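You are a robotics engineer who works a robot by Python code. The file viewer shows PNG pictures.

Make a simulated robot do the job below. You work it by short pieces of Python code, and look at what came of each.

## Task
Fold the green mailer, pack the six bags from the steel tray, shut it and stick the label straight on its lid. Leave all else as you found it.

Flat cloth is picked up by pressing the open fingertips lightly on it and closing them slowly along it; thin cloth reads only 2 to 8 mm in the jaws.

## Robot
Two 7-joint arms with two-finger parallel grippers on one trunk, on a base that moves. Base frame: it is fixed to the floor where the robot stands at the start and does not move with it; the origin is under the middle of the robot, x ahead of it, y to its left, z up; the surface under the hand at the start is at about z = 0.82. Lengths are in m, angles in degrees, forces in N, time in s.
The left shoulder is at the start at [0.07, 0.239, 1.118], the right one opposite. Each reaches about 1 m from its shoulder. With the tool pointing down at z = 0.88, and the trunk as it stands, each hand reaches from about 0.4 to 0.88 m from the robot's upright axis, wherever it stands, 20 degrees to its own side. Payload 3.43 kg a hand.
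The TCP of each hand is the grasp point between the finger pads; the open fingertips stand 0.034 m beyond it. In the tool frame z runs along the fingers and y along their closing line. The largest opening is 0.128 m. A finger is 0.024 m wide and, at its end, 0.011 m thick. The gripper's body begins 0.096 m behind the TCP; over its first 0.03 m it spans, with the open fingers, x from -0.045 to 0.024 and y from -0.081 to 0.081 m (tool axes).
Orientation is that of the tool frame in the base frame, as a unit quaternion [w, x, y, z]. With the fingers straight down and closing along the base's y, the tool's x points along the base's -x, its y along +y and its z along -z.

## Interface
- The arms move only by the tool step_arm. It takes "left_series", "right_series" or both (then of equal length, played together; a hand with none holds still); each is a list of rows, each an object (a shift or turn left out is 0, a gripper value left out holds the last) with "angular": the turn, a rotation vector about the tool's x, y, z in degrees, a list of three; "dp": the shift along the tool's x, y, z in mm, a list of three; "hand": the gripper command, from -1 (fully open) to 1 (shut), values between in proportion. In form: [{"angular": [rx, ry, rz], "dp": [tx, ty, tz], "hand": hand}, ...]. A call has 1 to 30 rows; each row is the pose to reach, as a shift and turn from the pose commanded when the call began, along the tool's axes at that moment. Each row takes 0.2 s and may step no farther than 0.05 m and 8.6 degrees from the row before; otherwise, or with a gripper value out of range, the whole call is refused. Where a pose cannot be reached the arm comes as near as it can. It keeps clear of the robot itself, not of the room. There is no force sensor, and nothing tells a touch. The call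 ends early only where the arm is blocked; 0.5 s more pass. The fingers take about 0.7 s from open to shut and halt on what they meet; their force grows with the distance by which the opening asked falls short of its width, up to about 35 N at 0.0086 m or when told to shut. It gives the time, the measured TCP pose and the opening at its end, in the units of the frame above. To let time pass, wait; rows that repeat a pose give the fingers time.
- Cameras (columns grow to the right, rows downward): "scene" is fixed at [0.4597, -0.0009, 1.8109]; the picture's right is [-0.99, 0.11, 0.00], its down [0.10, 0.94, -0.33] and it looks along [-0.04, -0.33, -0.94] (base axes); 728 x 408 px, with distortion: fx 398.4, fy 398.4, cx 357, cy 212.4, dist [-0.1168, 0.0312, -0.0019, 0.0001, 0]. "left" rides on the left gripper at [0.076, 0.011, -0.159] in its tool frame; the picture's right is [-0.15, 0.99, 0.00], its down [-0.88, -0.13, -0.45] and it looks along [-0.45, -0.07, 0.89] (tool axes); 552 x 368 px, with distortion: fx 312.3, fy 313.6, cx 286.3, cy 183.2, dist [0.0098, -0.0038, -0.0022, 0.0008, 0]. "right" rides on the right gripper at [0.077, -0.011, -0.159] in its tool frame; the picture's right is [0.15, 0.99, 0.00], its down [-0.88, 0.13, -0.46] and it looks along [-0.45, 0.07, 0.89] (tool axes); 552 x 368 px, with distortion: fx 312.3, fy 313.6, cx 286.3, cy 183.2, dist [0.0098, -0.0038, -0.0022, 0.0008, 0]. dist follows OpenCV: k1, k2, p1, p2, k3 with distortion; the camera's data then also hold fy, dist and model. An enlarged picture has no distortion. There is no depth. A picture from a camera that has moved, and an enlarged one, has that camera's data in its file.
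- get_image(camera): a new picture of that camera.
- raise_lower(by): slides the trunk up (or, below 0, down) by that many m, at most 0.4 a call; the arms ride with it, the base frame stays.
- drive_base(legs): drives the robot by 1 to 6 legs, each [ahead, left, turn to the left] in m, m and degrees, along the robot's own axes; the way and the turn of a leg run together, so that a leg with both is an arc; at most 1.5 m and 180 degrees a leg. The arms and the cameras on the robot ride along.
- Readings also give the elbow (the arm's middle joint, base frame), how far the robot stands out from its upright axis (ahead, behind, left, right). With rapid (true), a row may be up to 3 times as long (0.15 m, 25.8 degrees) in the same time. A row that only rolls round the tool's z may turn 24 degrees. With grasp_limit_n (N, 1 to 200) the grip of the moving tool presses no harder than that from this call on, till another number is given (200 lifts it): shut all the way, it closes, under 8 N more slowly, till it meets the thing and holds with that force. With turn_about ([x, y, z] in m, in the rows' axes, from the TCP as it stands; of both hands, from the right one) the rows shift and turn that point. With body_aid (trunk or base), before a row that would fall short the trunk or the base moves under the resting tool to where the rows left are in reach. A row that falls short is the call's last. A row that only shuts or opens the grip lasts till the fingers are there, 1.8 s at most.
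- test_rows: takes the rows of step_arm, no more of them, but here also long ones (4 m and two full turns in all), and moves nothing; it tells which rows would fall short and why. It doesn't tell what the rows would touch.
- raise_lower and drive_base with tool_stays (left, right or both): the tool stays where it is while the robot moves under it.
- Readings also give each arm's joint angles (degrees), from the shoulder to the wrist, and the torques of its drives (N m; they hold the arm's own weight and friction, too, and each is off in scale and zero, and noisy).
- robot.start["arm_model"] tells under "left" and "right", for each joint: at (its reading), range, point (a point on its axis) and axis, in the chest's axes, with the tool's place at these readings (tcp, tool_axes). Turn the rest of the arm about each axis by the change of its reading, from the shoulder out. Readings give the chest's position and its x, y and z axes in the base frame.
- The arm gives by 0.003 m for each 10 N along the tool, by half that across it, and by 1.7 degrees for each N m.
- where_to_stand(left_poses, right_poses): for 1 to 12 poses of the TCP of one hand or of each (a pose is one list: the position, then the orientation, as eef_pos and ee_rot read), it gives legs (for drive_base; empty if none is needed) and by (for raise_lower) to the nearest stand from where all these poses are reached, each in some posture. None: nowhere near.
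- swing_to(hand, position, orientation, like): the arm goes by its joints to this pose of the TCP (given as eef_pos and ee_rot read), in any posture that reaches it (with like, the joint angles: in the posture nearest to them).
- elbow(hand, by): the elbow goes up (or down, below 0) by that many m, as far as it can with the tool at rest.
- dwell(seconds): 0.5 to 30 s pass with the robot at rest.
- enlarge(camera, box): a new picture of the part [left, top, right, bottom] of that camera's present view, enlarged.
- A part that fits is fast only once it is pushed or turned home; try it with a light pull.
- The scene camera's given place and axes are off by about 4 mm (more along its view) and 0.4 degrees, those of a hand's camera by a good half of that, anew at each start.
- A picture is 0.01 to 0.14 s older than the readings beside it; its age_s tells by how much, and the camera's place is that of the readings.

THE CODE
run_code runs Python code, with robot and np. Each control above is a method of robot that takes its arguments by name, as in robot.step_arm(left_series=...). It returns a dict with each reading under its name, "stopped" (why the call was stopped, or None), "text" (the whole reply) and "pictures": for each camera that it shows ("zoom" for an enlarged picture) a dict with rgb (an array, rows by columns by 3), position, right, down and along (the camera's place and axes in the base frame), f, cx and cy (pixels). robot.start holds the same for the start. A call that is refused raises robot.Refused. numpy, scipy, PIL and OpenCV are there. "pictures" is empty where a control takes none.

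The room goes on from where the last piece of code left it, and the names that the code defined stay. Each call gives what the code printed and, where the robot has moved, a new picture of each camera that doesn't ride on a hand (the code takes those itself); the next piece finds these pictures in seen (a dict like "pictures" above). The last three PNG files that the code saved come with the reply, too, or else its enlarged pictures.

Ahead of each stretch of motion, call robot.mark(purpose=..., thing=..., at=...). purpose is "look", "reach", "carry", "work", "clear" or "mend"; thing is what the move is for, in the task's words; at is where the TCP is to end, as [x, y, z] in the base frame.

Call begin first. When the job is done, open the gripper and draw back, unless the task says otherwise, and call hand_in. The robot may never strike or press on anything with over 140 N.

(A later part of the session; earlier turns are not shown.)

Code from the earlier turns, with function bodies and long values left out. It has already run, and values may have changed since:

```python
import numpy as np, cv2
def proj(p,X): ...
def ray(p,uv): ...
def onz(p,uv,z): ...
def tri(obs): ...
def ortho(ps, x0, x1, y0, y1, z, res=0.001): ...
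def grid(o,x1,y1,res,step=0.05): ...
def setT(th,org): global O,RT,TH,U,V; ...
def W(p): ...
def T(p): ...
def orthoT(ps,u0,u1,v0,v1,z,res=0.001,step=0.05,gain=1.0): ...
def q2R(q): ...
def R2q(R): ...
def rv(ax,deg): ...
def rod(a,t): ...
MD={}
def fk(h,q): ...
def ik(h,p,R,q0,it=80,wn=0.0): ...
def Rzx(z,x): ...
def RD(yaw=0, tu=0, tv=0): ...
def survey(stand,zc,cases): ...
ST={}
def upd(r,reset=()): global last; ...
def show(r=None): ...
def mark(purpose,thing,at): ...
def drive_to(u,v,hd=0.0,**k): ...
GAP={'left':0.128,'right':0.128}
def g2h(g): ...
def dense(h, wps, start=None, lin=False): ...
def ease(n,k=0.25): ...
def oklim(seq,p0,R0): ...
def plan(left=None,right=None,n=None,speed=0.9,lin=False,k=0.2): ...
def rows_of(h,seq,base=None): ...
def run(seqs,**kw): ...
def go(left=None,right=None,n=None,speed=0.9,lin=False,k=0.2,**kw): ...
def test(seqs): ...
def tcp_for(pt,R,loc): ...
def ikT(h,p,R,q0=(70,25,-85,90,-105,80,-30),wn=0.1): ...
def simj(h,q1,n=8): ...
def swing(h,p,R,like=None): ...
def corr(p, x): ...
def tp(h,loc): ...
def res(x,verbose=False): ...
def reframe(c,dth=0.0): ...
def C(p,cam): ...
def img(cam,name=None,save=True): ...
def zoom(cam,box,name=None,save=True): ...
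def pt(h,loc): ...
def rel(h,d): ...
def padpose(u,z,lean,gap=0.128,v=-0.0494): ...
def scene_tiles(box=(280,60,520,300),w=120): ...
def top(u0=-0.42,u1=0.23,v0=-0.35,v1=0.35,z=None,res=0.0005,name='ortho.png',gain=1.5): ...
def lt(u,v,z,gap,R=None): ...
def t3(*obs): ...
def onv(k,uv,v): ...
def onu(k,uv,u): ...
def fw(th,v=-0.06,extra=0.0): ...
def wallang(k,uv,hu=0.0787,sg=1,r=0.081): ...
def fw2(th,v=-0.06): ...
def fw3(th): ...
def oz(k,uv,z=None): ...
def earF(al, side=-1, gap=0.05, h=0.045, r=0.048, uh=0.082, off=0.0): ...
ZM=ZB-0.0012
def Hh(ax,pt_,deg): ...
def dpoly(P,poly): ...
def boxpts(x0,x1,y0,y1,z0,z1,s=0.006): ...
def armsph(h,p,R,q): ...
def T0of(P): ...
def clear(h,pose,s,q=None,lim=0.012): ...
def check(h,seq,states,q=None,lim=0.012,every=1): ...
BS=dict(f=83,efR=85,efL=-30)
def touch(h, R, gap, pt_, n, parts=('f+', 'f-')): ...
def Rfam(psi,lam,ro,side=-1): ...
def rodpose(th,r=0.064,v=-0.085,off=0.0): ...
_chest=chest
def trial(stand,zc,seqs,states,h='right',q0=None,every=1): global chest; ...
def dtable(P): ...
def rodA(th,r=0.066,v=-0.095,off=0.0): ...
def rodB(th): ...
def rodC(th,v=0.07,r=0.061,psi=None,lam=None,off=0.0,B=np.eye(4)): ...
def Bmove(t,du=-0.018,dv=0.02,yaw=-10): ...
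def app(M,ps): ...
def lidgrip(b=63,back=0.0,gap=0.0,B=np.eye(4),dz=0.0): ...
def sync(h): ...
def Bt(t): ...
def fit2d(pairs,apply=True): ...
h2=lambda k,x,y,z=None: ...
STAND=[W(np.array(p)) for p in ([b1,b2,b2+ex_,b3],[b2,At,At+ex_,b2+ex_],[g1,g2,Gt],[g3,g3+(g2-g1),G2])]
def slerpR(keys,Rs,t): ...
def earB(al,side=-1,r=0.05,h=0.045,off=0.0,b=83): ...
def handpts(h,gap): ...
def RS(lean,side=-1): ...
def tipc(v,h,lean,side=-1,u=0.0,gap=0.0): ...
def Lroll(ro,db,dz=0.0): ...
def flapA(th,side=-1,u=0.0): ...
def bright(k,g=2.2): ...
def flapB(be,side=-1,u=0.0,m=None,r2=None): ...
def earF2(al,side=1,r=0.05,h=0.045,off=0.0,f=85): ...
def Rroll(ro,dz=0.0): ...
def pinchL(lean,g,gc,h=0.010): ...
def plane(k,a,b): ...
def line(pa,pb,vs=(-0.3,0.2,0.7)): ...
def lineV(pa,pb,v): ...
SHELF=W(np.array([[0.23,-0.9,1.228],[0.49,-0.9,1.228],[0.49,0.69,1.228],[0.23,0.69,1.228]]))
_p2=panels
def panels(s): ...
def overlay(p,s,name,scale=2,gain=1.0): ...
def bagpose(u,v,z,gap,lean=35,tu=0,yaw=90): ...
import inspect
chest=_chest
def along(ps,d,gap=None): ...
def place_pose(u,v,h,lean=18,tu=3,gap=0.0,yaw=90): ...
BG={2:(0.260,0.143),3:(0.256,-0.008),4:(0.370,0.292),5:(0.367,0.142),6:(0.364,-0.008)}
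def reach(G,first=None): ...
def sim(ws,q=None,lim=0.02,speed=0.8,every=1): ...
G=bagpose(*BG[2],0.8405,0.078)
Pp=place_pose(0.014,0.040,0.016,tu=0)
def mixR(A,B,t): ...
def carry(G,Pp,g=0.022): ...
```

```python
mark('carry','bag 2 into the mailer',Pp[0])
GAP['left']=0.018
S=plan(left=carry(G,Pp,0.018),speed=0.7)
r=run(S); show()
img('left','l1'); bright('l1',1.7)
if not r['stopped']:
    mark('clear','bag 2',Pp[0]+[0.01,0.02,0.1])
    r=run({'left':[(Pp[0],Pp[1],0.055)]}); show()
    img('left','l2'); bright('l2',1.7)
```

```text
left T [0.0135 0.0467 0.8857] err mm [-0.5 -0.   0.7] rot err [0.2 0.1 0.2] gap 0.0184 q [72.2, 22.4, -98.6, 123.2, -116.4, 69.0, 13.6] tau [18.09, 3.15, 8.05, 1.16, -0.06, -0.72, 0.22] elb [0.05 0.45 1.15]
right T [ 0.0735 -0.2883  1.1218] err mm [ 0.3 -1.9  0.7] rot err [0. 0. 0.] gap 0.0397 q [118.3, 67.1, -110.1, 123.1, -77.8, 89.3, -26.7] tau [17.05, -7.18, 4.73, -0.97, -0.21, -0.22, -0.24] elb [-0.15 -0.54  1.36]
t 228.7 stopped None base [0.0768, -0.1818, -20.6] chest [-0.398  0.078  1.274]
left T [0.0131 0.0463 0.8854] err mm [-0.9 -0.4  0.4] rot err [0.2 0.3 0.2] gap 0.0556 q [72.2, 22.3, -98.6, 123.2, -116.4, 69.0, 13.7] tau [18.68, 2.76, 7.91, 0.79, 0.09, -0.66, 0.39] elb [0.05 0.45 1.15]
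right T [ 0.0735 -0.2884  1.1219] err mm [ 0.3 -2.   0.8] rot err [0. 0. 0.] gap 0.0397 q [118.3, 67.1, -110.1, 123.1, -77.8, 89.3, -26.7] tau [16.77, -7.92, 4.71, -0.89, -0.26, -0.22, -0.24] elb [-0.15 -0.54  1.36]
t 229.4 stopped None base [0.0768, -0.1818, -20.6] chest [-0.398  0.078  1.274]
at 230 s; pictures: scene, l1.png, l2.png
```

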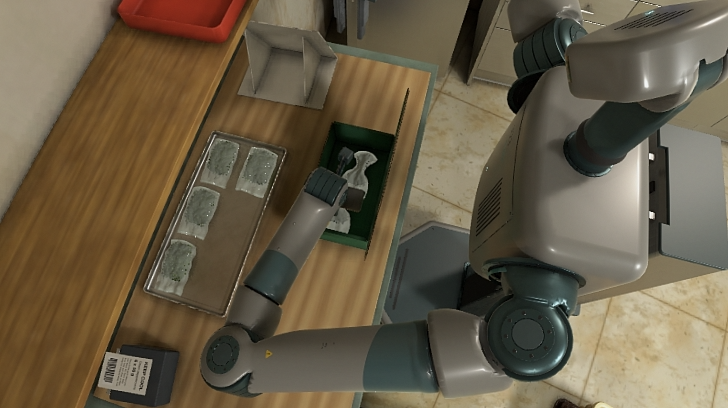

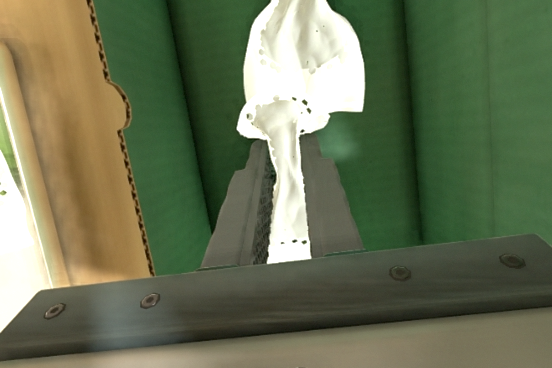

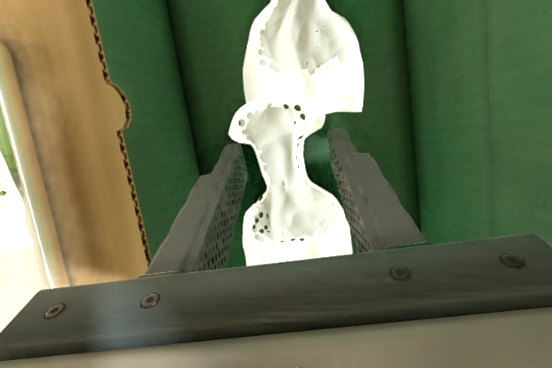

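```python
G=bagpose(*BG[3],0.8405,0.078); Pp=place_pose(-0.036,0.040,0.026,tu=18)
o=sim([reach(G),carry(G,Pp,0.018)])
print(clear('left',(Pp[0],Pp[1],0.046),BS,None,0.02))
mark('reach','bag 3',G[0])
r=go(left=reach(G),speed=0.8); show()
img('left','l1'); bright('l1',1.5)
zoom('scene',[280,90,440,270],'sc1'); bright('sc1',1.3)
```

```text
0 [0.014 0.055 0.903] [  74   24  -98  125 -114   69   13] body/lid:19
10 [0.256 0.008 0.871] [ 69  17 -87  75 -87  53 -40] f+/table:3 f-/table:3
rows 11
0 [0.256 0.008 0.874] [ 69  17 -87  75 -87  53 -39] f+/table:7 f-/table:7
1 [0.254 0.008 0.885] [ 70  17 -87  77 -87  53 -38] f+/table:17 f-/table:17
4 [0.206 0.016 0.96 ] [  78   24  -92  102 -109   52   -5] arm2/SHELF:29
12 [-0.024  0.049  0.91 ] [ 75  22 -98 118 -91  65   0] body/lid:16 body/dL:18
13 [-0.025  0.046  0.893] [ 74  22 -99 117 -93  65   0] f-/base:19 body/lid:14 body/dL:17
rows 14
(None, ['f+/b:13', 'f-/base:15', 'f-/table:16', 'body/lid:14', 'body/dL:17'])
left T [0.2564 0.0087 0.8723] err mm [0.4 0.4 1.7] rot err [ 0.1  0.3 -0. ] gap 0.0785 q [68.2, 16.9, -85.8, 75.8, -88.3, 53.8, -39.1] tau [22.53, 2.34, 8.17, 1.09, 0.17, -1.02, 0.39] elb [0.06 0.42 1.12]
right T [ 0.0734 -0.2882  1.1221] err mm [ 0.2 -1.7  1. ] rot err [ 0.1 -0.1  0.2] gap 0.0397 q [118.3, 67.1, -110.1, 123.3, -77.9, 89.3, -26.6] tau [16.2, -7.77, 4.58, -1.31, -0.24, -0.27, -0.28] elb [-0.15 -0.54  1.36]
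t 232.3 stopped None base [0.0768, -0.1818, -20.6] chest [-0.398  0.078  1.275]
at 233 s; pictures: scene, l1.png, sc1.png
```

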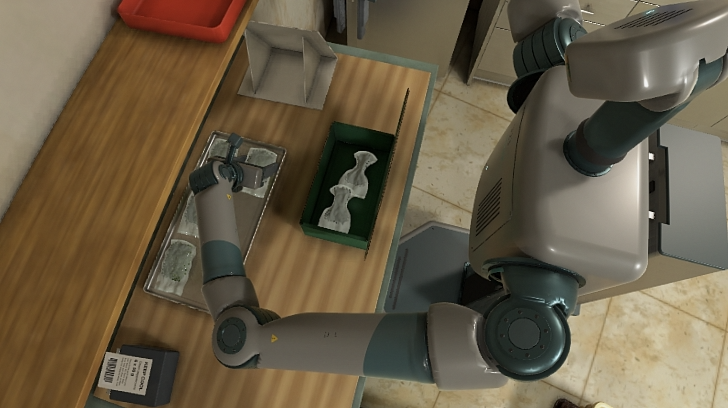

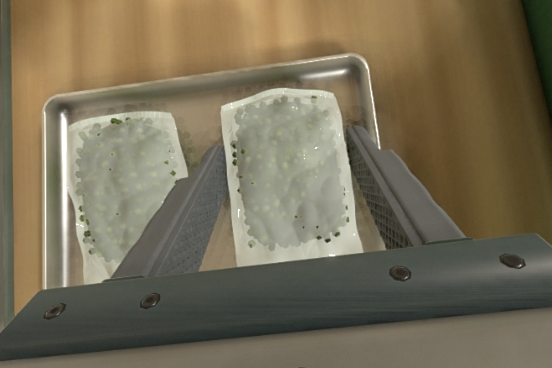

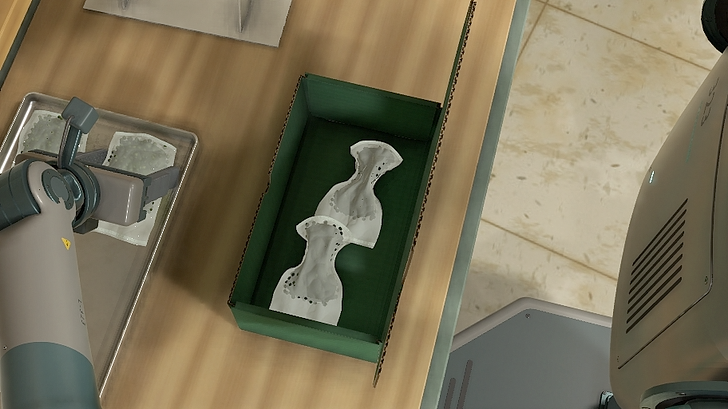

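```python
def pick_place(name,G,Pp,rel_gap=0.048,g=0.018):
    r=run({'left':[(G[0],G[1],g)]}); print('grip',r['left_finger_gap'],r['time'])
    mark('carry',name+' into the mailer',Pp[0])
    r=go(left=carry(G,Pp,g),speed=0.7); show()
    if not r['stopped']:
        mark('clear',name,Pp[0]+[0.01,0.02,0.1])
        r=run({'left':[(Pp[0],Pp[1],rel_gap)]})
    img('left','l2'); bright('l2',1.3)
    return r
r=pick_place('bag 3',G,Pp)
G=bagpose(*BG[4],0.8405,0.078); Pp=place_pose(-0.036,-0.058,0.034,tu=18)
o=sim([reach(G),carry(G,Pp,0.018)],lim=0.025)
```

```text
grip 0.0184 236.3
left T [-0.0263  0.0479  0.8935] err mm [-0.8  1.7  0.1] rot err [-0.1  0.   0.1] gap 0.0182 q [72.8, 22.5, -97.3, 118.1, -93.7, 66.3, 0.2] tau [18.0, 3.83, 8.27, 1.13, 0.21, -0.72, 0.18] elb [0.05 0.45 1.15]
right T [ 0.0736 -0.2883  1.1219] err mm [ 0.4 -1.9  0.8] rot err [0. 0. 0.] gap 0.0397 q [118.6, 67.1, -110.0, 123.0, -77.5, 89.6, -26.8] tau [16.93, -7.92, 4.73, -1.08, -0.25, -0.22, -0.22] elb [-0.15 -0.54  1.35]
t 239.9 stopped None base [0.0768, -0.1818, -20.6] chest [-0.397  0.079  1.27 ]
0 [-0.022  0.05   0.909] [ 74  23 -96 118 -92  67   0] f+/b:17 f+/lid:22 body/lid:19 body/dL:20
12 [0.25  0.317 0.934] [ 73  53 -87  93 -78  52 -56] arm2/SHELF:32
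16 [0.369 0.314 0.887] [ 73  29 -83  43 -63  72 -86] f+/table:20 f-/table:20
17 [0.37  0.308 0.871] [ 72  27 -83  40 -63  71 -87] f+/table:3 f-/table:3
rows 18
0 [0.37  0.308 0.876] [ 72  27 -83  41 -63  71 -86] f+/table:9 f-/table:9
1 [0.369 0.308 0.885] [ 73  28 -83  43 -63  71 -85] f+/table:17 f-/table:17
5 [0.263 0.297 0.933] [ 75  50 -89  92 -78  51 -54] arm2/SHELF:30
6 [0.23  0.278 0.946] [ 77  52 -91 102 -85  48 -43] arm2/SHELF:28
7 [0.204 0.256 0.957] [ 78  52 -93 108 -91  48 -34] arm2/SHELF:33
8 [0.183 0.228 0.971] [ 80  50 -93 113 -94  50 -26] arm2/SHELF:34
18 [-0.02  -0.046  0.938] [ 79   9 -97 109 -87  65   4] body/lid:22
19 [-0.024 -0.05   0.916] [ 77   9 -99 109 -90  64   4] body/lid:16
20 [-0.025 -0.052  0.901] [  76    8 -100  108  -91   63    4] body/lid:14
rows 21
at 241 s; pictures: scene, l2.png
```

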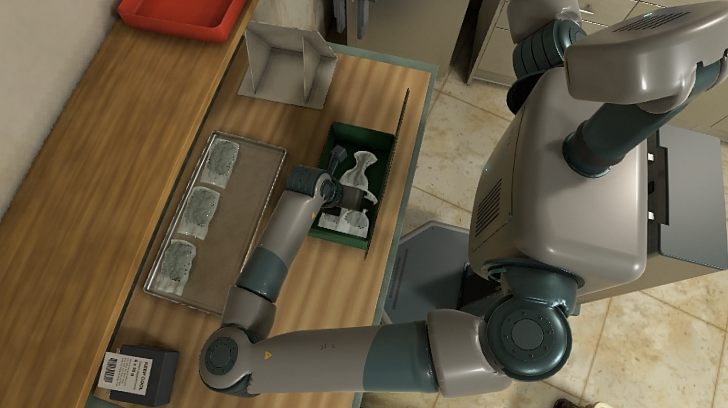

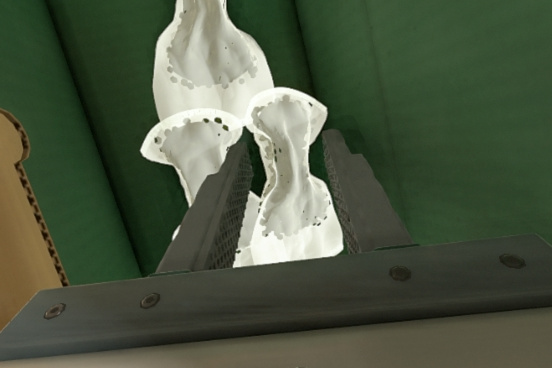

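```python
print('far wall foot',[np.round(oz('l3',uv,0.835),4) for uv in [(66,20),(62,180),(60,300)]])
print('far rim top',[np.round(oz('l3',uv,0.853),4) for uv in [(38,20),(31,180),(27,300)]])
print('bag4 filled far/near edge',[np.round(oz('l3',uv,0.846),4) for uv in [(75,95),(77,150),(82,200),(192,95),(203,135),(206,190)]])
print('foot at bag6',[np.round(oz('l1',uv,0.835),4) for uv in [(70,130),(72,200),(73,270)]], 'rim',[np.round(oz('l1',uv,0.853),4) for uv in [(44,130),(45,200),(46,270)]])
print('bag6 filled',[np.round(oz('l1',uv,0.846),4) for uv in [(75,150),(78,200),(84,240),(172,140),(176,175),(120,118)]])
ts=top(0.18,0.45,-0.1,0.42,z=0.846,res=0.0005,gain=1.3)
```

```text
far wall foot [array([0.4213, 0.2191, 0.835 ]), array([0.422 , 0.3081, 0.835 ]), array([0.4219, 0.3695, 0.835 ])]
far rim top [array([0.4222, 0.2271, 0.853 ]), array([0.4237, 0.3107, 0.853 ]), array([0.424 , 0.3684, 0.853 ])]
bag4 filled far/near edge [array([0.4069, 0.2672, 0.846 ]), array([0.4054, 0.2963, 0.846 ]), array([0.4024, 0.3221, 0.846 ]), array([0.3446, 0.2751, 0.846 ]), array([0.3393, 0.2964, 0.846 ]), array([0.3385, 0.3242, 0.846 ])]
foot at bag6 [array([ 0.4129, -0.0546,  0.835 ]), array([ 0.4129, -0.0028,  0.835 ]), array([0.4134, 0.0459, 0.835 ])] rim [array([ 0.4171, -0.0496,  0.853 ]), array([ 0.4171, -0.0019,  0.853 ]), array([0.4171, 0.0429, 0.853 ])]
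bag6 filled [array([ 0.4009, -0.0352,  0.846 ]), array([ 0.3998, -0.0003,  0.846 ]), array([0.3964, 0.0267, 0.846 ]), array([ 0.3318, -0.0326,  0.846 ]), array([ 0.3308, -0.0084,  0.846 ]), array([ 0.3675, -0.0533,  0.846 ])]
at 241 s; pictures: ortho.png
```

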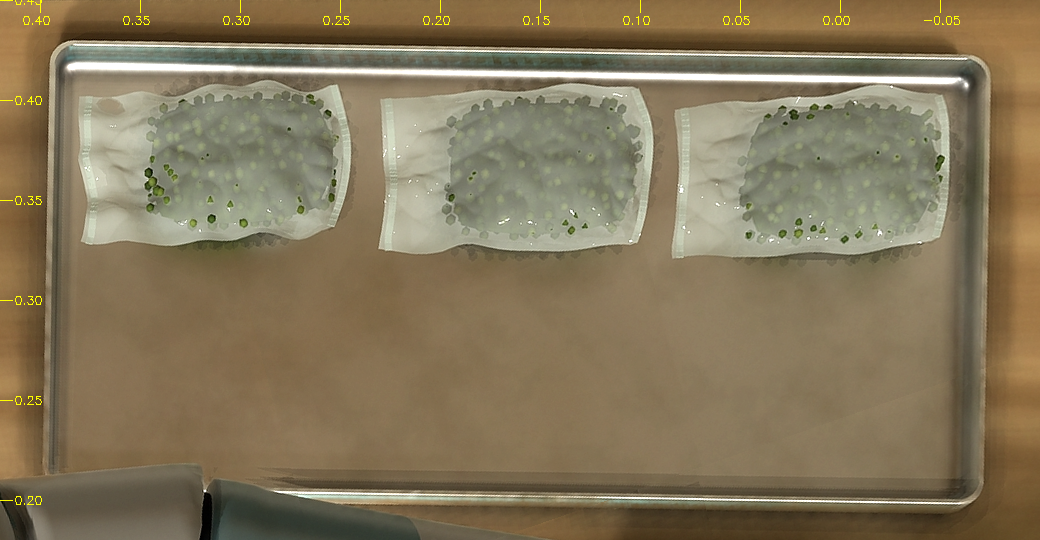

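```python
BG.update({4:(0.3675,0.292),5:(0.3645,0.141),6:(0.361,-0.008)})
G=bagpose(*BG[4],0.841,0.078)
mark('reach','bag 4',G[0])
r=go(left=reach(G),speed=0.8); show()
img('left','l1'); bright('l1',1.5)
zoom('scene',[280,90,440,270],'sc1'); bright('sc1',1.3)
```

```text
left T [0.3663 0.3076 0.873 ] err mm [-1.2 -0.6  1.9] rot err [-0.1 -0.2 -0.1] gap 0.0782 q [70.4, 28.4, -80.5, 43.2, -65.9, 71.1, -85.6] tau [21.37, 6.16, 5.66, -2.33, 0.01, -0.59, 0.35] elb [0.04 0.5  1.15]
right T [ 0.0736 -0.2877  1.1225] err mm [ 0.4 -1.2  1.4] rot err [ 0.1 -0.1 -0. ] gap 0.0397 q [118.3, 67.2, -110.1, 123.2, -77.9, 89.3, -26.7] tau [16.2, -7.88, 4.56, -1.29, -0.24, -0.28, -0.26] elb [-0.16 -0.54  1.36]
t 245.6 stopped None base [0.0767, -0.1818, -20.6] chest [-0.399  0.079  1.274]
at 246 s; pictures: scene, l1.png, sc1.png
```

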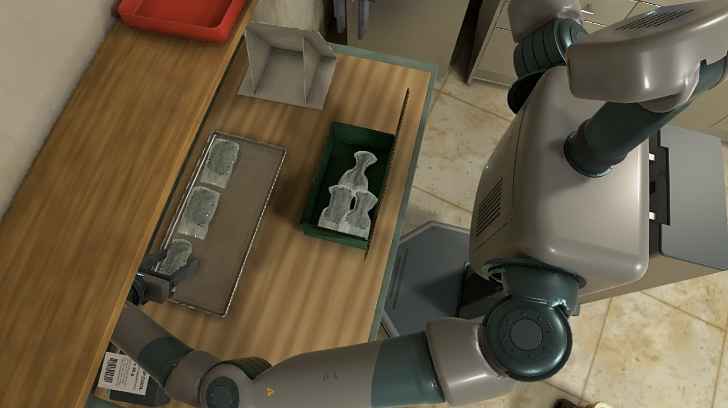

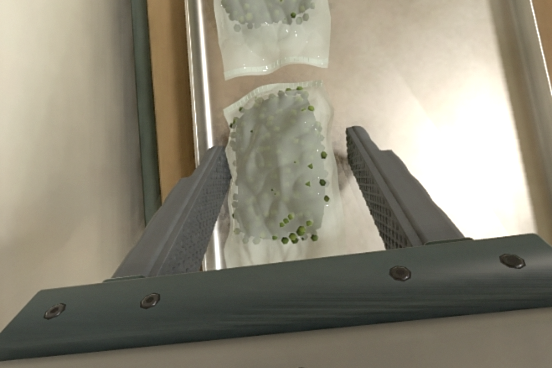

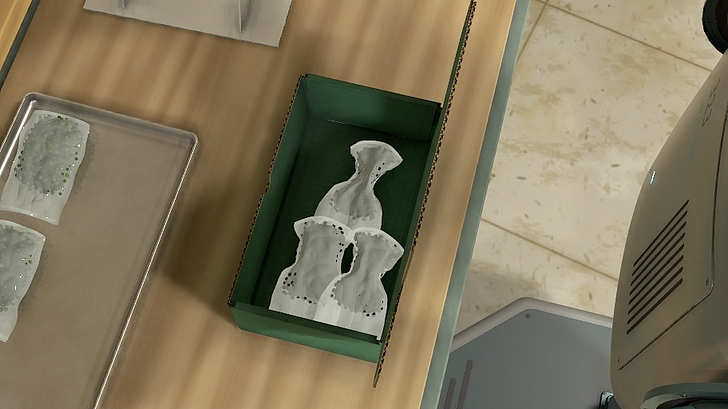

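```python
Pp=place_pose(-0.038,-0.062,0.032,tu=19)
r=pick_place('bag 4',G,Pp)
G=bagpose(*BG[5],0.841,0.078); Pp=place_pose(0.008,-0.055,0.040,tu=2)
o=sim([reach(G),carry(G,Pp,0.018)],lim=0.018)
if not r['stopped']:
    mark('reach','bag 5',G[0])
    r=go(left=reach(G),speed=0.8); show()
    img('left','l1'); bright('l1',1.5)
    zoom('scene',[280,90,440,270],'sc1'); bright('sc1',1.3)
```

```text
grip 0.0191 249.8
left T [-0.0295 -0.056   0.9009] err mm [-2.6 -0.2  1.7] rot err [-0.2  0.   0.1] gap 0.0181 q [73.7, 8.2, -97.5, 107.5, -91.5, 65.2, 3.6] tau [18.92, 2.18, 8.27, -0.29, 0.13, -0.66, 0.23] elb [0.08 0.35 1.15]
right T [ 0.0747 -0.2884  1.1205] err mm [ 1.5 -2.  -0.6] rot err [0. 0. 0.] gap 0.0397 q [118.4, 67.0, -110.1, 123.1, -77.8, 89.4, -26.6] tau [16.35, -7.75, 4.59, -1.22, -0.23, -0.29, -0.26] elb [-0.15 -0.54  1.36]
t 255.1 stopped None base [0.0768, -0.1818, -20.6] chest [-0.398  0.078  1.273]
0 [-0.022 -0.052  0.916] [ 75   9 -96 107 -90  66   2] f+/b:16
16 [0.364 0.157 0.871] [ 72  18 -86  47 -68  63 -73] f+/table:3 f-/table:3
rows 17
0 [0.364 0.157 0.877] [ 72  19 -86  48 -68  63 -72] f+/table:9 f-/table:9
5 [0.249 0.146 0.938] [ 79  37 -96  97 -92  44 -29] arm2/SHELF:27
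rows 17
left T [0.3646 0.157  0.872 ] err mm [ 0.1 -0.2  0.9] rot err [-0.  -0.3  0.2] gap 0.0771 q [71.1, 19.3, -83.4, 49.6, -70.4, 63.0, -70.9] tau [22.0, 2.84, 6.1, -1.09, 0.21, -0.44, 0.28] elb [0.06 0.43 1.14]
right T [ 0.0743 -0.2882  1.1207] err mm [ 1.1 -1.8 -0.4] rot err [ 0.1 -0.1  0.2] gap 0.0397 q [118.3, 67.2, -110.1, 123.2, -77.9, 89.3, -26.8] tau [16.14, -7.94, 4.53, -1.26, -0.21, -0.29, -0.28] elb [-0.15 -0.54  1.36]
t 260.6 stopped None base [0.0768, -0.1818, -20.6] chest [-0.397  0.079  1.274]
at 261 s; pictures: scene, l2.png, l1.png, sc1.png
```

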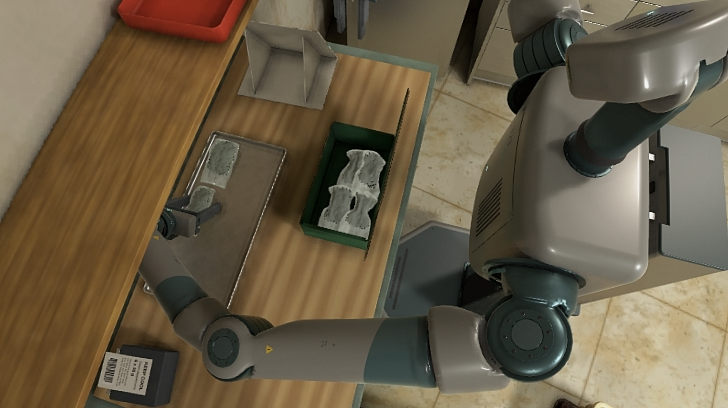

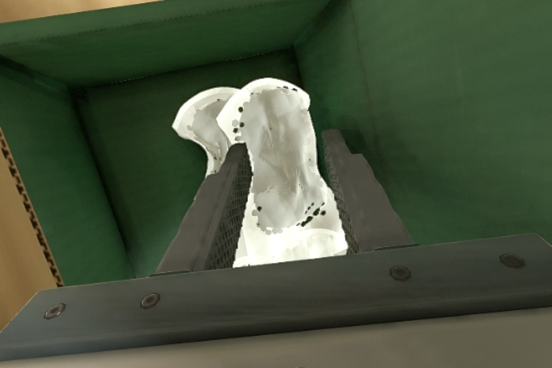

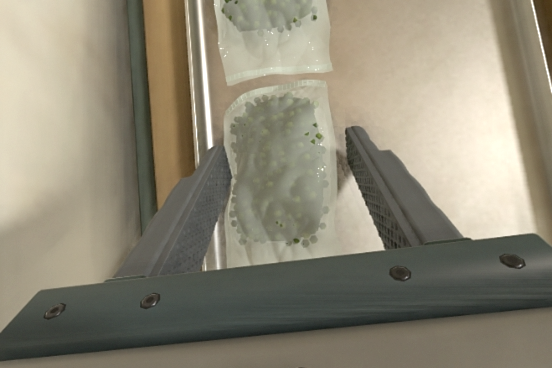

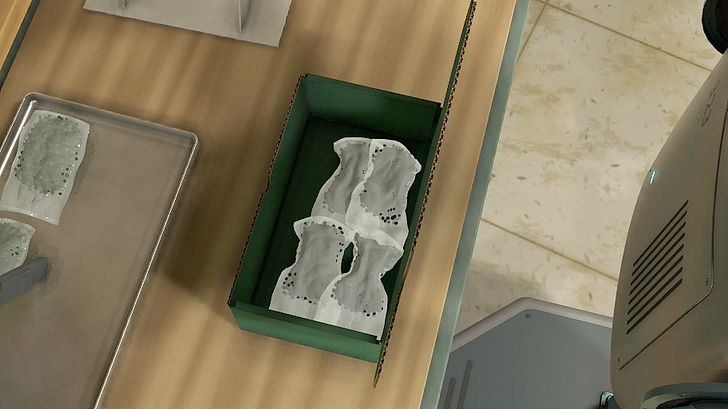

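```python
Pp=place_pose(0.003,-0.055,0.042,tu=3)
r=pick_place('bag 5',G,Pp,rel_gap=0.058)
G=bagpose(*BG[6],0.841,0.078); Pp=place_pose(-0.012,0.038,0.044,tu=8)
o=sim([reach(G),carry(G,Pp,0.018)],lim=0.018)
if not r['stopped']:
    mark('reach','bag 6',G[0])
    r=go(left=reach(G),speed=0.8); show()
    img('left','l1'); bright('l1',1.5)
    zoom('scene',[280,90,440,270],'sc1'); bright('sc1',1.3)
```

```text
grip 0.0195 264.6
left T [ 0.0051 -0.0463  0.9103] err mm [ 0.3  2.  -0.6] rot err [-0.   0.1  0.2] gap 0.0189 q [79.9, 8.6, -102.0, 115.0, -108.0, 64.1, 18.8] tau [19.43, 1.32, 8.29, 0.39, 0.06, -0.79, 0.22] elb [0.09 0.36 1.19]
right T [ 0.0747 -0.2884  1.1203] err mm [ 1.5 -2.  -0.8] rot err [0. 0. 0.] gap 0.0397 q [118.5, 67.0, -110.0, 123.1, -77.6, 89.5, -26.6] tau [17.31, -7.55, 5.22, -1.35, -0.15, -0.16, -0.27] elb [-0.16 -0.54  1.36]
t 268.8 stopped None base [0.0768, -0.1818, -20.6] chest [-0.398  0.078  1.272]
0 [ 0.005 -0.043  0.929] [  82    9 -101  116 -106   65   18] body/lid:17
13 [0.361 0.008 0.871] [ 72   3 -86  38 -71  60 -66] f+/table:3 f-/table:3
rows 14
0 [0.361 0.008 0.877] [ 73   3 -86  39 -71  60 -65] f+/table:10 f-/table:10
5 [0.239 0.01  0.942] [  83   21 -101   94 -101   42  -11] arm2/SHELF:27
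13 [-0.007  0.047  0.93 ] [  86   21 -107  123  -99   57   12] body/lid:15
14 [-0.007  0.045  0.913] [  85   20 -108  122 -101   57   12] body/lid:13
rows 15
left T [0.36   0.0094 0.8715] err mm [-1.   1.2  0.4] rot err [ 0.  -0.1  0. ] gap 0.0782 q [71.9, 4.3, -84.9, 41.3, -73.2, 59.7, -64.3] tau [23.42, 0.78, 5.63, -0.57, 0.18, -0.48, 0.2] elb [0.08 0.32 1.14]
right T [ 0.0742 -0.2879  1.1209] err mm [ 1.  -1.4 -0.2] rot err [ 0.1 -0.1  0.2] gap 0.0397 q [118.5, 67.1, -110.0, 123.2, -77.7, 89.5, -26.6] tau [16.25, -7.96, 4.5, -1.36, -0.3, -0.32, -0.27] elb [-0.16 -0.54  1.36]
t 273.4 stopped None base [0.0768, -0.1818, -20.6] chest [-0.399  0.078  1.271]
at 274 s; pictures: scene, l2.png, l1.png, sc1.png
```

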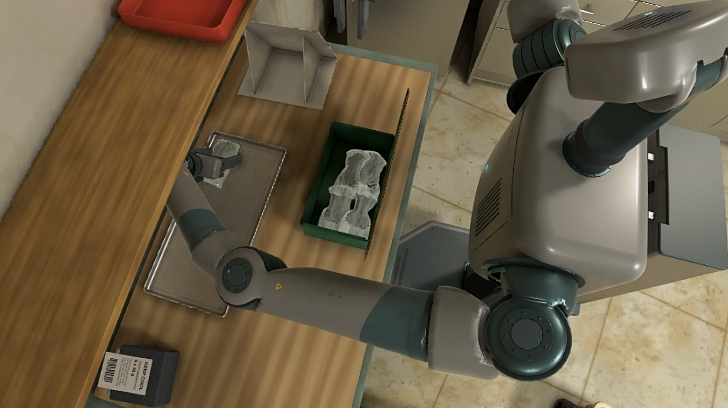

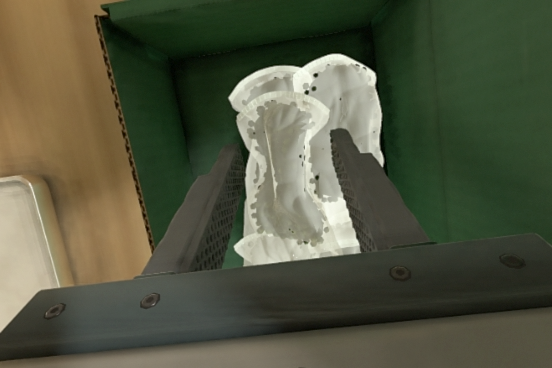

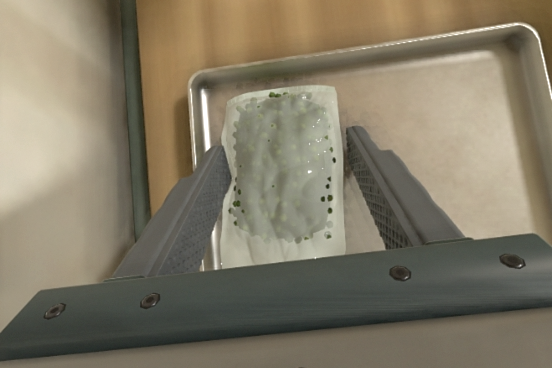

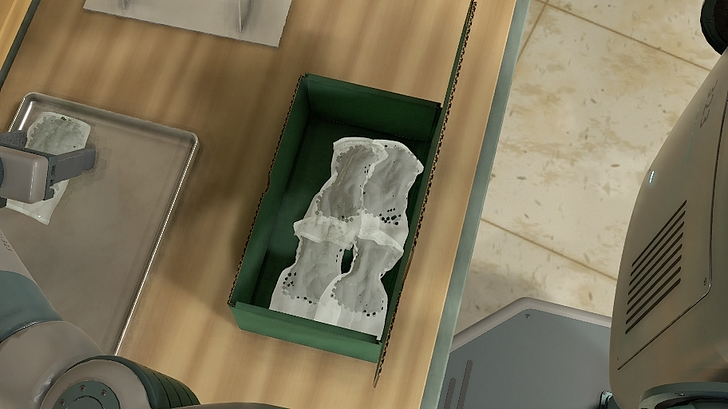

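```python
Pp=place_pose(-0.012,0.035,0.043,tu=9)
r=pick_place('bag 6',G,Pp,rel_gap=0.058)
zoom('scene',[85,335,205,408],'lab0'); bright('lab0',1.2)
zoom('scene',[280,90,440,270],'sc1'); bright('sc1',1.3)
```

```text
grip 0.0186 281.4
left T [-0.0042  0.0401  0.9115] err mm [ 2.5 -1.5 -0.1] rot err [ 0.2  0.2 -0.2] gap 0.0182 q [81.4, 20.5, -104.0, 121.5, -100.6, 60.7, 9.8] tau [18.73, 4.13, 9.05, 0.57, 0.04, -0.86, 0.33] elb [0.07 0.44 1.2 ]
right T [ 0.0748 -0.2884  1.1205] err mm [ 1.6 -2.  -0.6] rot err [0.  0.  0.2] gap 0.0397 q [118.4, 67.1, -109.8, 123.1, -77.6, 89.6, -26.7] tau [16.34, -7.04, 4.87, -1.27, -0.21, -0.22, -0.28] elb [-0.15 -0.54  1.35]
t 285.5 stopped None base [0.0768, -0.1818, -20.6] chest [-0.399  0.078  1.271]
at 288 s; pictures: scene, l2.png, lab0.png, sc1.png
```

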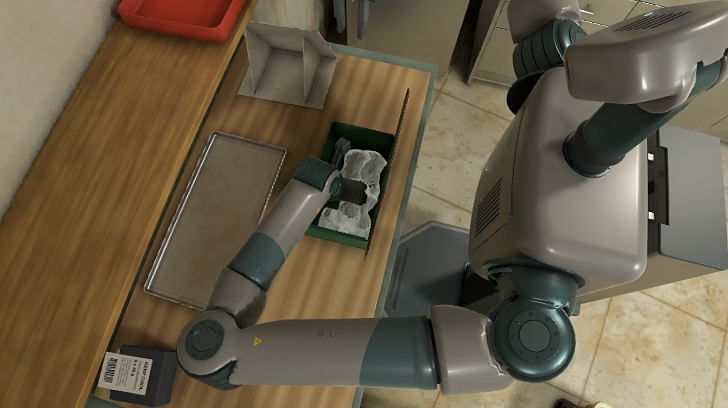

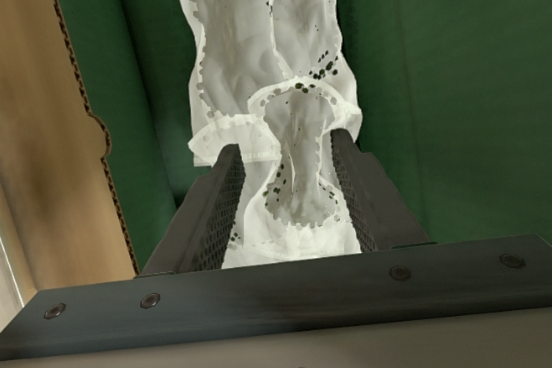

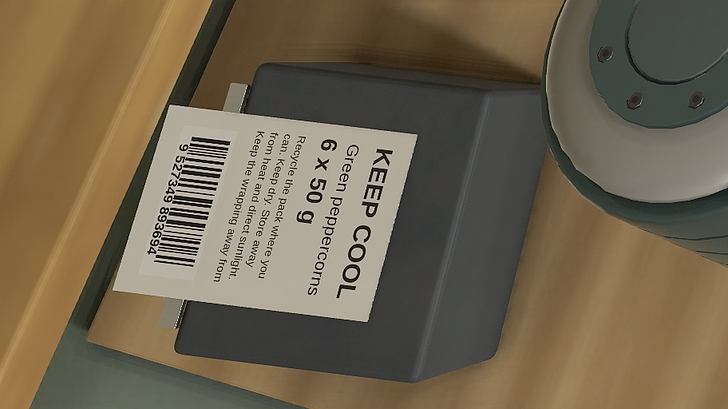

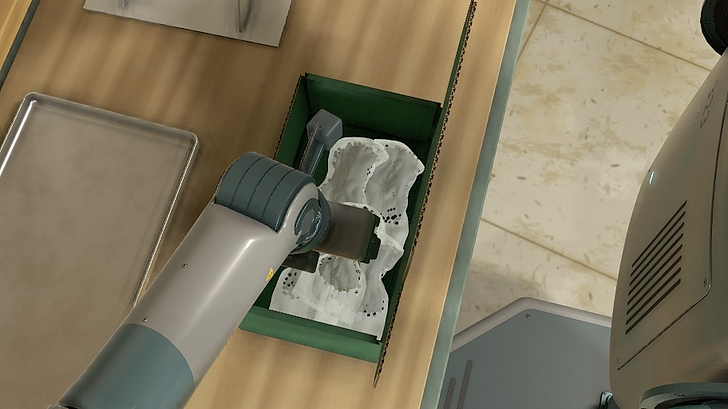

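```python
am=robot.start['arm_model']['left']
print([ (j['range']) for j in am['joints']] if 'joints' in am else am)
q=np.array(last['left_joint angles']); _,_,_,P=ikT('left',*ST['left'],q0=q); print(np.round(P,3),np.linalg.norm(P[5]-ST['left'][0]))
print(np.round(T(SHELF),3)); print(np.round(T(STAND),3))
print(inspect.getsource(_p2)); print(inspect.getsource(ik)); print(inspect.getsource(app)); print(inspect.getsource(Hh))
```

```text
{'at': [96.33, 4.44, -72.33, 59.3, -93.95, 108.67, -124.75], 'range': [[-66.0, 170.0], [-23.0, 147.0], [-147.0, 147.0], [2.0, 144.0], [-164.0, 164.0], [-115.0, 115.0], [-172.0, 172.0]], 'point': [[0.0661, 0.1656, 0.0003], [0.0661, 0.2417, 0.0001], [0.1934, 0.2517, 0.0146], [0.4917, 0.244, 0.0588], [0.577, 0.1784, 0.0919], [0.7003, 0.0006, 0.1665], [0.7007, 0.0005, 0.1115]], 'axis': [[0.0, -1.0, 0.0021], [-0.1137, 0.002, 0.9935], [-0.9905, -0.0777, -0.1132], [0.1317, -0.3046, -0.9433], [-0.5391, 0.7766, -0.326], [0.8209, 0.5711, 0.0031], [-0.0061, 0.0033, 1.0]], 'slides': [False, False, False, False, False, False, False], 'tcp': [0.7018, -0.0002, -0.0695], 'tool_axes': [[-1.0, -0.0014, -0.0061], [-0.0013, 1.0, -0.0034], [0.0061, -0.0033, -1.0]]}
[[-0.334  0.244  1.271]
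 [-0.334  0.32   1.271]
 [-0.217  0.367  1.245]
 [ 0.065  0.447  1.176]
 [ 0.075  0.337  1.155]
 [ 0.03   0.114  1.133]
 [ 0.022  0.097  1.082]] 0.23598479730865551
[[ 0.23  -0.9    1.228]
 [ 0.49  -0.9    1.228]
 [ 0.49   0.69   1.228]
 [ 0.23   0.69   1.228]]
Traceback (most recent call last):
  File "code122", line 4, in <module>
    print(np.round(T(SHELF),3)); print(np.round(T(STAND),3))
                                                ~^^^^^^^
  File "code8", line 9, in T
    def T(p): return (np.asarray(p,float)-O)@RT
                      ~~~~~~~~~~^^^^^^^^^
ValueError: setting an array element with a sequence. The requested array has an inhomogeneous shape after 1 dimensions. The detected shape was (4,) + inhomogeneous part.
at 288 s; pictures: none, as the robot has not moved
```

```python
for s_ in STAND: print(np.round(T(np.array(s_)),3).tolist())
zoom('scene',[225,5,345,115],'st'); bright('st',1.2)
img('right','r1'); bright('r1',1.2)
```

```text
[[0.144, -0.219, 0.837], [0.15, -0.408, 0.837], [0.408, -0.399, 0.837], [0.402, -0.21, 0.837]]
[[0.15, -0.408, 0.837], [0.147, -0.263, 1.095], [0.405, -0.255, 1.095], [0.408, -0.399, 0.837]]
[[0.196, -0.228, 0.838], [0.204, -0.405, 0.838], [0.199, -0.289, 1.037]]
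[[0.351, -0.224, 0.838], [0.358, -0.401, 0.838], [0.352, -0.284, 1.036]]
at 292 s; pictures: st.png, r1.png
```

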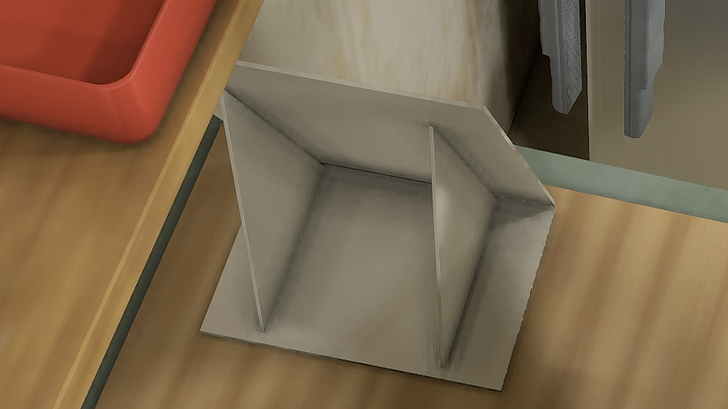

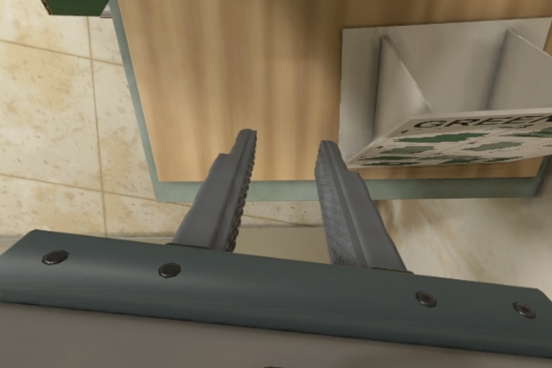

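```python
def lidM(s):
    g=lambda k:s.get(k,0.0)
    return s.get('B',np.eye(4))@Hh([0,1,0],[-.0787,0,ZM],g('b'))@Hh([0,1,0],[-.1595,0,ZM],g('lid'))
def flap_pose(sg,s,stip=0.096,w=0.043,lam=0,gap=0.0,back=0.0,off=0.0):
    M=lidM(s)@Hh([sg,0,0],[0,sg*.135,ZM],s.get('dL' if sg>0 else 'dR',0))
    l=np.radians(lam); z=np.array([np.cos(l),-sg*np.sin(l),0]); x=np.array([-np.sin(l),-sg*np.cos(l),0]); R=np.c_[x,np.cross(z,x),z]
    p=np.array([-0.1595-stip,sg*(0.135+w),ZM+off])-z*(0.034+back)
    return app(M,(p,R,gap))
def Tr(d): M=np.eye(4); M[:3,3]=d; return M
def flapstates(du=-0.02,phi=96,th=53,n1=8,n2=8):
    o=[dict(BS,dL=a,dR=a,B=Tr([du*a/phi,0,0])) for a in np.linspace(0,phi,n1)]
    o+=[dict(BS,dL=phi,dR=phi,lid=a,b=87+2*a/th,B=Tr([du,0,0])) for a in np.linspace(0,th-2,n2)[1:]]
    return o
def survey(h,seq,states,stand,zc,q0,lim=0.03,skip=()):
    global chest
    chest=lambda:(np.array([stand[0],stand[1],zc]),np.eye(3)); out=[]
    try:
        q=ikT(h,seq[0][0],seq[0][1],q0=q0,wn=0.05)[0]
        for i,(ps,s) in enumerate(zip(seq,states)):
            q,o=clear(h,ps,s,q,lim); o=[x for x in o if not any(k in x for k in skip)]
            out.append((i,np.round(q).astype(int),o))
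    finally: chest=_chest
    return out
sts=flapstates()
for zc in (1.272,1.44):
  for h,sg in (('left',1),('right',-1)):
    print(zc,h)
    for i,q,o in survey(h,[flap_pose(sg,s,gap=0.003) for s in sts],sts,(-0.398,0.08),zc,last[h+'_joint angles'],skip=('/dL','/dR'))[::2]: print(' ',i,q,' '.join(o))
```

```text
1.272 left
  0 [ 79  22 -77 144 -88 105  31] f+/lid:29 f-/lid:29 IK25mm/4deg
  2 [ 70  20 -68 144 -89 115   3] f+/lid:29 f-/lid:29 body/tuck:29 IK16mm/2deg
  4 [ 71  19 -68 144 -90 115 -24] f+/lid:29 f-/lid:29 body/tuck:26 IK6mm/1deg
  6 [ 71  17 -69 144 -92 115 -49] f+/lid:29 f+/tuck:29 f-/lid:29 f-/tuck:28 body/tuck:21
  8 [ 69  18 -68 136 -88 113 -70] f+/lid:29 f+/tuck:27 f-/lid:27 f-/tuck:25 body/tuck:10
  10 [ 66  20 -66 121 -82 111 -84] f+/lid:29 f+/tuck:27 f-/lid:27 f-/tuck:25 body/tuck:10
  12 [ 63  20 -67 106 -75 113 -95] f+/lid:29 f+/tuck:27 f-/lid:27 f-/tuck:25 body/tuck:10 arm2/SHELF:23
  14 [  61   18  -70   90  -68  115 -105] f+/lid:29 f+/tuck:27 f+/efL:21 f+/oL:20 f+/iL:19 f-/lid:27 f-/tuck:25 f-/efL:27 f-/oL:27 f-/iL:24 body/tuck:10
1.272 right
  0 [ 125   54 -132  144  -83   67  -10] f+/lid:29 f-/lid:29 IK50mm/7deg
  2 [ 135   45 -146  144  -83   54  -37] f+/lid:29 f-/lid:29 body/tuck:29 IK41mm/6deg
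  4 [ 136   39 -147  144  -83   50  -61] f+/lid:29 f-/lid:29 body/tuck:26 IK35mm/5deg
  6 [ 136   34 -147  144  -83   46  -85] f+/lid:29 f+/tuck:28 f-/lid:29 f-/tuck:29 body/tuck:21 IK34mm/5deg
  8 [ 134   32 -147  144  -80   44 -100] f+/lid:27 f+/tuck:25 f-/lid:29 f-/tuck:27 body/tuck:10 IK5mm/1deg
  10 [ 126   32 -144  129  -59   53 -122] f+/lid:27 f+/tuck:25 f-/lid:29 f-/tuck:27 body/tuck:10
  12 [ 115   30 -141  113  -45   66 -137] f+/lid:27 f+/tuck:25 f-/lid:29 f-/tuck:27 body/tuck:10 arm2/SHELF:22
  14 [ 104   26 -140   97  -36   80 -147] f+/lid:27 f+/tuck:25 f+/efR:27 f+/oR:27 f+/iR:24 f-/lid:29 f-/tuck:27 f-/efR:21 f-/oR:20 f-/iR:19 body/tuck:10 arm9/SHELF:25
1.44 left
  0 [  75   25 -112  143 -123   86   33] f+/lid:29 f-/lid:29
  2 [  81   23 -116  141 -121   80    6] f+/lid:29 f-/lid:29 body/tuck:29
  4 [  86   19 -120  139 -120   75  -19] f+/lid:29 f-/lid:29 body/tuck:26
  6 [  90   14 -124  137 -118   70  -43] f+/lid:29 f+/tuck:29 f-/lid:29 f-/tuck:28 body/tuck:21
  8 [  93   14 -125  130 -107   60  -68] f+/lid:29 f+/tuck:27 f-/lid:27 f-/tuck:25 body/tuck:10
  10 [  91   16 -125  114  -81   57  -97] f+/lid:29 f+/tuck:27 f-/lid:27 f-/tuck:25 body/tuck:10
  12 [  83   15 -121   95  -63   67 -120] f+/lid:29 f+/tuck:27 f-/lid:27 f-/tuck:25 body/tuck:10 arm2/SHELF:23
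  14 [  75   11 -119   73  -51   82 -136] f+/lid:29 f+/tuck:27 f+/efL:21 f+/oL:20 f+/iL:19 f-/lid:27 f-/tuck:25 f-/efL:27 f-/oL:27 f-/iL:24 body/tuck:10 arm8/SHELF:27
1.44 right
  0 [  85   55 -126  144 -126   70    7] f+/lid:29 f-/lid:29 IK21mm/3deg
  2 [  98   46 -142  144 -129   60  -11] f+/lid:29 f-/lid:29 body/tuck:29 IK13mm/2deg
  4 [ 102   39 -147  144 -131   56  -31] f+/lid:29 f-/lid:29 body/tuck:26 IK9mm/1deg
  6 [ 102   34 -147  144 -131   55  -53] f+/lid:29 f+/tuck:28 f-/lid:29 f-/tuck:29 body/tuck:21 IK8mm/1deg
  8 [ 104   31 -147  138 -117   47  -77] f+/lid:27 f+/tuck:25 f-/lid:29 f-/tuck:27 body/tuck:10
  10 [ 103   29 -146  121  -80   44 -113] f+/lid:27 f+/tuck:25 f-/lid:29 f-/tuck:27 body/tuck:10
  12 [  94   28 -140  102  -57   59 -137] f+/lid:27 f+/tuck:25 f-/lid:29 f-/tuck:27 body/tuck:10 arm2/SHELF:22
  14 [  84   23 -137   80  -45   76 -151] f+/lid:27 f+/tuck:25 f+/efR:27 f+/oR:27 f+/iR:24 f-/lid:29 f-/tuck:27 f-/efR:21 f-/oR:20 f-/iR:19 body/tuck:10 arm9/SHELF:18
at 292 s; pictures: none, as the robot has not moved
```

```python
def tuck_pose(s,d=0.044,vt=0.108,mu=12,gap=0.0,back=0.0,off=0.0):
    M=lidM(s)@Hh([0,1,0],[-.313,0,ZM],s.get('tuck',0))
    m=np.radians(mu); z=np.array([-np.sin(m),-np.cos(m),0]); x=np.array([np.cos(m),-np.sin(m),0]); R=np.c_[x,np.cross(z,x),z]
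    return app(M,(np.array([-0.313-d,vt,ZM+off])-z*(0.034+back),R,gap))
def tuckstates(s0,n1=8,n2=4,tk=101,l1=69):
    o=[dict(s0,tuck=a) for a in np.linspace(0,tk,n1)]
    return o+[dict(s0,tuck=tk,lid=a) for a in np.linspace(s0['lid'],l1,n2)[1:]]
sts=flapstates(); s0=dict(sts[-1],dL=90,dR=90,lid=47); tks=tuckstates(s0)
def margin(q): r=MD['left']['rng']; return np.minimum(q-r[:,0],r[:,1]-q).min()
for stand in [(-0.50,0.02),(-0.54,0.02),(-0.58,0.02),(-0.54,0.08)]:
  for zc in (1.20,1.272,1.36):
    txt=f'{stand} {zc} '
    for nm,h,seq,ss in (('L','left',[flap_pose(1,s,gap=0.003) for s in sts],sts),('R','right',[flap_pose(-1,s,gap=0.003) for s in sts],sts),('T','left',[tuck_pose(s,gap=0.003) for s in tks],tks)):
        o=survey(h,seq,ss,stand,zc,last[h+'_joint angles'],lim=0.025,skip=('f+','f-','body'))
        w={}
        for i,q,oo in o:
            for x in oo:
                if x.startswith('IK'): w['IK']=x
                else:
                    k,v=x.split(':'); k=k.split('/')[1]; w[k]=min(w.get(k,99),int(v))
        txt+=f'| {nm} m{min(margin(q) for i,q,oo in o):.0f} q6 {max(q[5] for i,q,oo in o)} {w} '
    print(txt)
```

```text
(-0.5, 0.02) 1.2 | L m4 q6 111 {'SHELF': 17} | R m5 q6 110 {'SHELF': 17, 'STAND1': 18} | T m2 q6 -30 {} 
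(-0.5, 0.02) 1.272 | L m5 q6 106 {'SHELF': 17} | R m4 q6 105 {'SHELF': 17, 'STAND1': 33} | T m4 q6 -34 {} 
(-0.5, 0.02) 1.36 | L m7 q6 100 {'SHELF': 17} | R m6 q6 99 {'SHELF': 17} | T m6 q6 -40 {} 
(-0.54, 0.02) 1.2 | L m0 q6 115 {'SHELF': 17} | R m0 q6 115 {'SHELF': 17, 'STAND1': 31} | T m2 q6 -34 {} 
(-0.54, 0.02) 1.272 | L m4 q6 111 {'SHELF': 17} | R m5 q6 110 {'SHELF': 17} | T m4 q6 -38 {} 
(-0.54, 0.02) 1.36 | L m8 q6 107 {'SHELF': 17} | R m9 q6 106 {'SHELF': 17} | T m5 q6 -44 {} 
(-0.58, 0.02) 1.2 | L m0 q6 115 {'SHELF': 17} | R m0 q6 115 {'SHELF': 17} | T m2 q6 -39 {} 
(-0.58, 0.02) 1.272 | L m0 q6 115 {'SHELF': 17} | R m0 q6 115 {'SHELF': 17} | T m3 q6 -42 {} 
(-0.58, 0.02) 1.36 | L m0 q6 115 {'SHELF': 17, 'IK': 'IK3mm/0deg'} | R m0 q6 115 {'SHELF': 17} | T m5 q6 -48 {} 
(-0.54, 0.08) 1.2 | L m0 q6 115 {'SHELF': 17} | R m0 q6 115 {'SHELF': 17} | T m3 q6 -28 {} 
(-0.54, 0.08) 1.272 | L m3 q6 112 {'SHELF': 17} | R m4 q6 111 {'SHELF': 17} | T m4 q6 -32 {} 
(-0.54, 0.08) 1.36 | L m6 q6 109 {'SHELF': 17} | R m9 q6 106 {'SHELF': 17} | T m5 q6 -38 {}
at 292 s; pictures: none, as the robot has not moved
```

```python
stand=(-0.525,0.04); zc=1.37
sts=flapstates(du=-0.025); s0=dict(sts[-1],dL=90,dR=90,lid=47); tks=tuckstates(s0)
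for h,sg in (('left',1),('right',-1)):
    print(h)
    for i,q,o in survey(h,[flap_pose(sg,s,gap=0.003) for s in sts],sts,stand,zc,last[h+'_joint angles'],lim=0.025,skip=('f+','f-','body'))[::2]: print(' ',i,q,' '.join(o))
for mu in (12,25):
  for q0 in ([70,60,-90,90,-60,80,-30],[70,60,-90,90,-120,80,60]):
    print('tuck',mu,q0)
    for i,q,o in survey('left',[tuck_pose(s,gap=0.003,mu=mu) for s in tks],tks,stand,zc,q0,lim=0.012,skip=('/tuck',)): print(' ',i,q,' '.join(o))
```

```text
left
  0 [  90   36 -108  132 -104   77    8] 
  2 [  93   34 -110  129 -103   75  -21] 
  4 [  94   32 -111  127 -102   73  -48] 
  6 [  96   28 -113  126 -101   71  -73] 
  8 [  95   26 -113  118  -90   70  -97] 
  10 [  91   24 -112   99  -73   75 -117] 
  12 [  85   18 -111   77  -60   87 -133] arm2/SHELF:27
  14 [  77    8 -111   49  -53  103 -147] 
right
  0 [  92   49 -111  134 -105   75   -3] 
  2 [  94   47 -113  132 -104   73  -31] 
  4 [  96   44 -114  130 -103   72  -57] 
  6 [  97   41 -116  130 -103   70  -82] 
  8 [  97   38 -116  121  -91   69 -104] 
  10 [  93   33 -116  102  -73   74 -123] 
  12 [  87   26 -115   81  -60   86 -139] arm2/SHELF:27
  14 [  79   16 -115   55  -53  102 -152] 
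tuck 12 [70, 60, -90, 90, -60, 80, -30]
  0 [ 57  48 -98  91  23  48  81] 
  1 [  59   48 -101   92   27   45   93] 
  2 [  62   48 -105   93   30   43  104] 
  3 [  65   47 -110   93   33   41  117] 
  4 [  68   47 -115   93   35   40  129] 
  5 [  72   46 -120   94   37   40  142] f+/dL:8
  6 [  75   44 -126   94   39   40  155] f+/dL:1
  7 [  79   42 -131   93   40   42  169] f+/dL:0
  8 [  82   36 -141   89   48   48  172] f+/dL:0
  9 [  83   32 -147   87   56   52  172] f+/dL:0 IK8mm/3deg
  10 [  81   32 -147   88   60   51  172] f+/efL:5 f+/dL:0 f+/oL:5 f+/iL:4 f-/f:6 f-/efL:10 f-/oL:9 f-/iL:8 IK20mm/7deg
tuck 12 [70, 60, -90, 90, -120, 80, 60]
  0 [ 32  44 -59  91 -14  46 111] 
  1 [ 35  46 -63  92 -12  42 123] 
  2 [ 38  47 -68  93  -9  39 135] 
  3 [ 42  48 -73  93  -6  37 147] 
  4 [ 46  49 -80  93  -4  35 160] 
  5 [ 50  49 -86  94  -1  34 172] f+/dL:8
  6 [  64   48 -106   94   17   35  172] f+/dL:1
  7 [  77   44 -127   93   36   40  172] f+/dL:0
  8 [  82   36 -141   89   48   48  172] f+/dL:0
  9 [  83   32 -147   87   56   52  172] f+/dL:0 IK8mm/3deg
  10 [  81   32 -147   88   60   51  172] f+/efL:5 f+/dL:0 f+/oL:5 f+/iL:4 f-/f:6 f-/efL:10 f-/oL:9 f-/iL:8 IK20mm/7deg
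tuck 25 [70, 60, -90, 90, -60, 80, -30]
  0 [ 48  47 -93  93  37  49  66] 
  1 [ 50  49 -95  97  42  43  75] 
  2 [ 52  50 -97 100  48  36  83] 
  3 [  55   51 -100  103   52   29   93] 
  4 [  60   52 -104  105   56   24  105] f+/dL:9
  5 [  67   51 -111  106   57   20  119] f+/dL:3
  6 [  75   49 -121  107   57   19  136] f+/dL:0
  7 [  84   45 -133  106   56   23  155] f+/lid:11 f+/dL:0 f-/dL:11
  8 [  87   40 -139  101   55   28  166] f+/lid:11 f+/dL:0 f-/dL:11
  9 [  89   34 -147   96   58   34  172] f+/lid:11 f+/dL:0 f-/dL:11
  10 [  87   33 -147   96   63   33  172] f+/lid:11 f+/dL:0 f+/iL:11 f-/f:7 f-/dL:11 IK13mm/5deg
tuck 25 [70, 60, -90, 90, -120, 80, 60]
  0 [ 23  41 -53  93  -3  42  98] 
  1 [ 25  44 -56  97   0  34 108] 
  2 [ 28  47 -61 100   4  26 119] 
  3 [ 33  50 -68 103   7  20 131] 
  4 [ 41  52 -77 105  11  15 143] f+/dL:9
  5 [ 51  53 -88 106  15  12 156] f+/dL:3
  6 [  62   53 -102  106   19   12  169] f+/dL:0
  7 [  77   49 -120  106   35   17  172] f+/lid:11 f+/dL:0 f-/dL:11
  8 [  84   43 -133  101   46   24  172] f+/lid:11 f+/dL:0 f-/dL:11
  9 [  89   34 -147   96   58   34  172] f+/lid:11 f+/dL:0 f-/dL:11
  10 [  87   33 -147   96   63   33  172] f+/lid:11 f+/dL:0 f+/iL:11 f-/f:7 f-/dL:11 IK13mm/5deg
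at 292 s; pictures: none, as the robot has not moved
```

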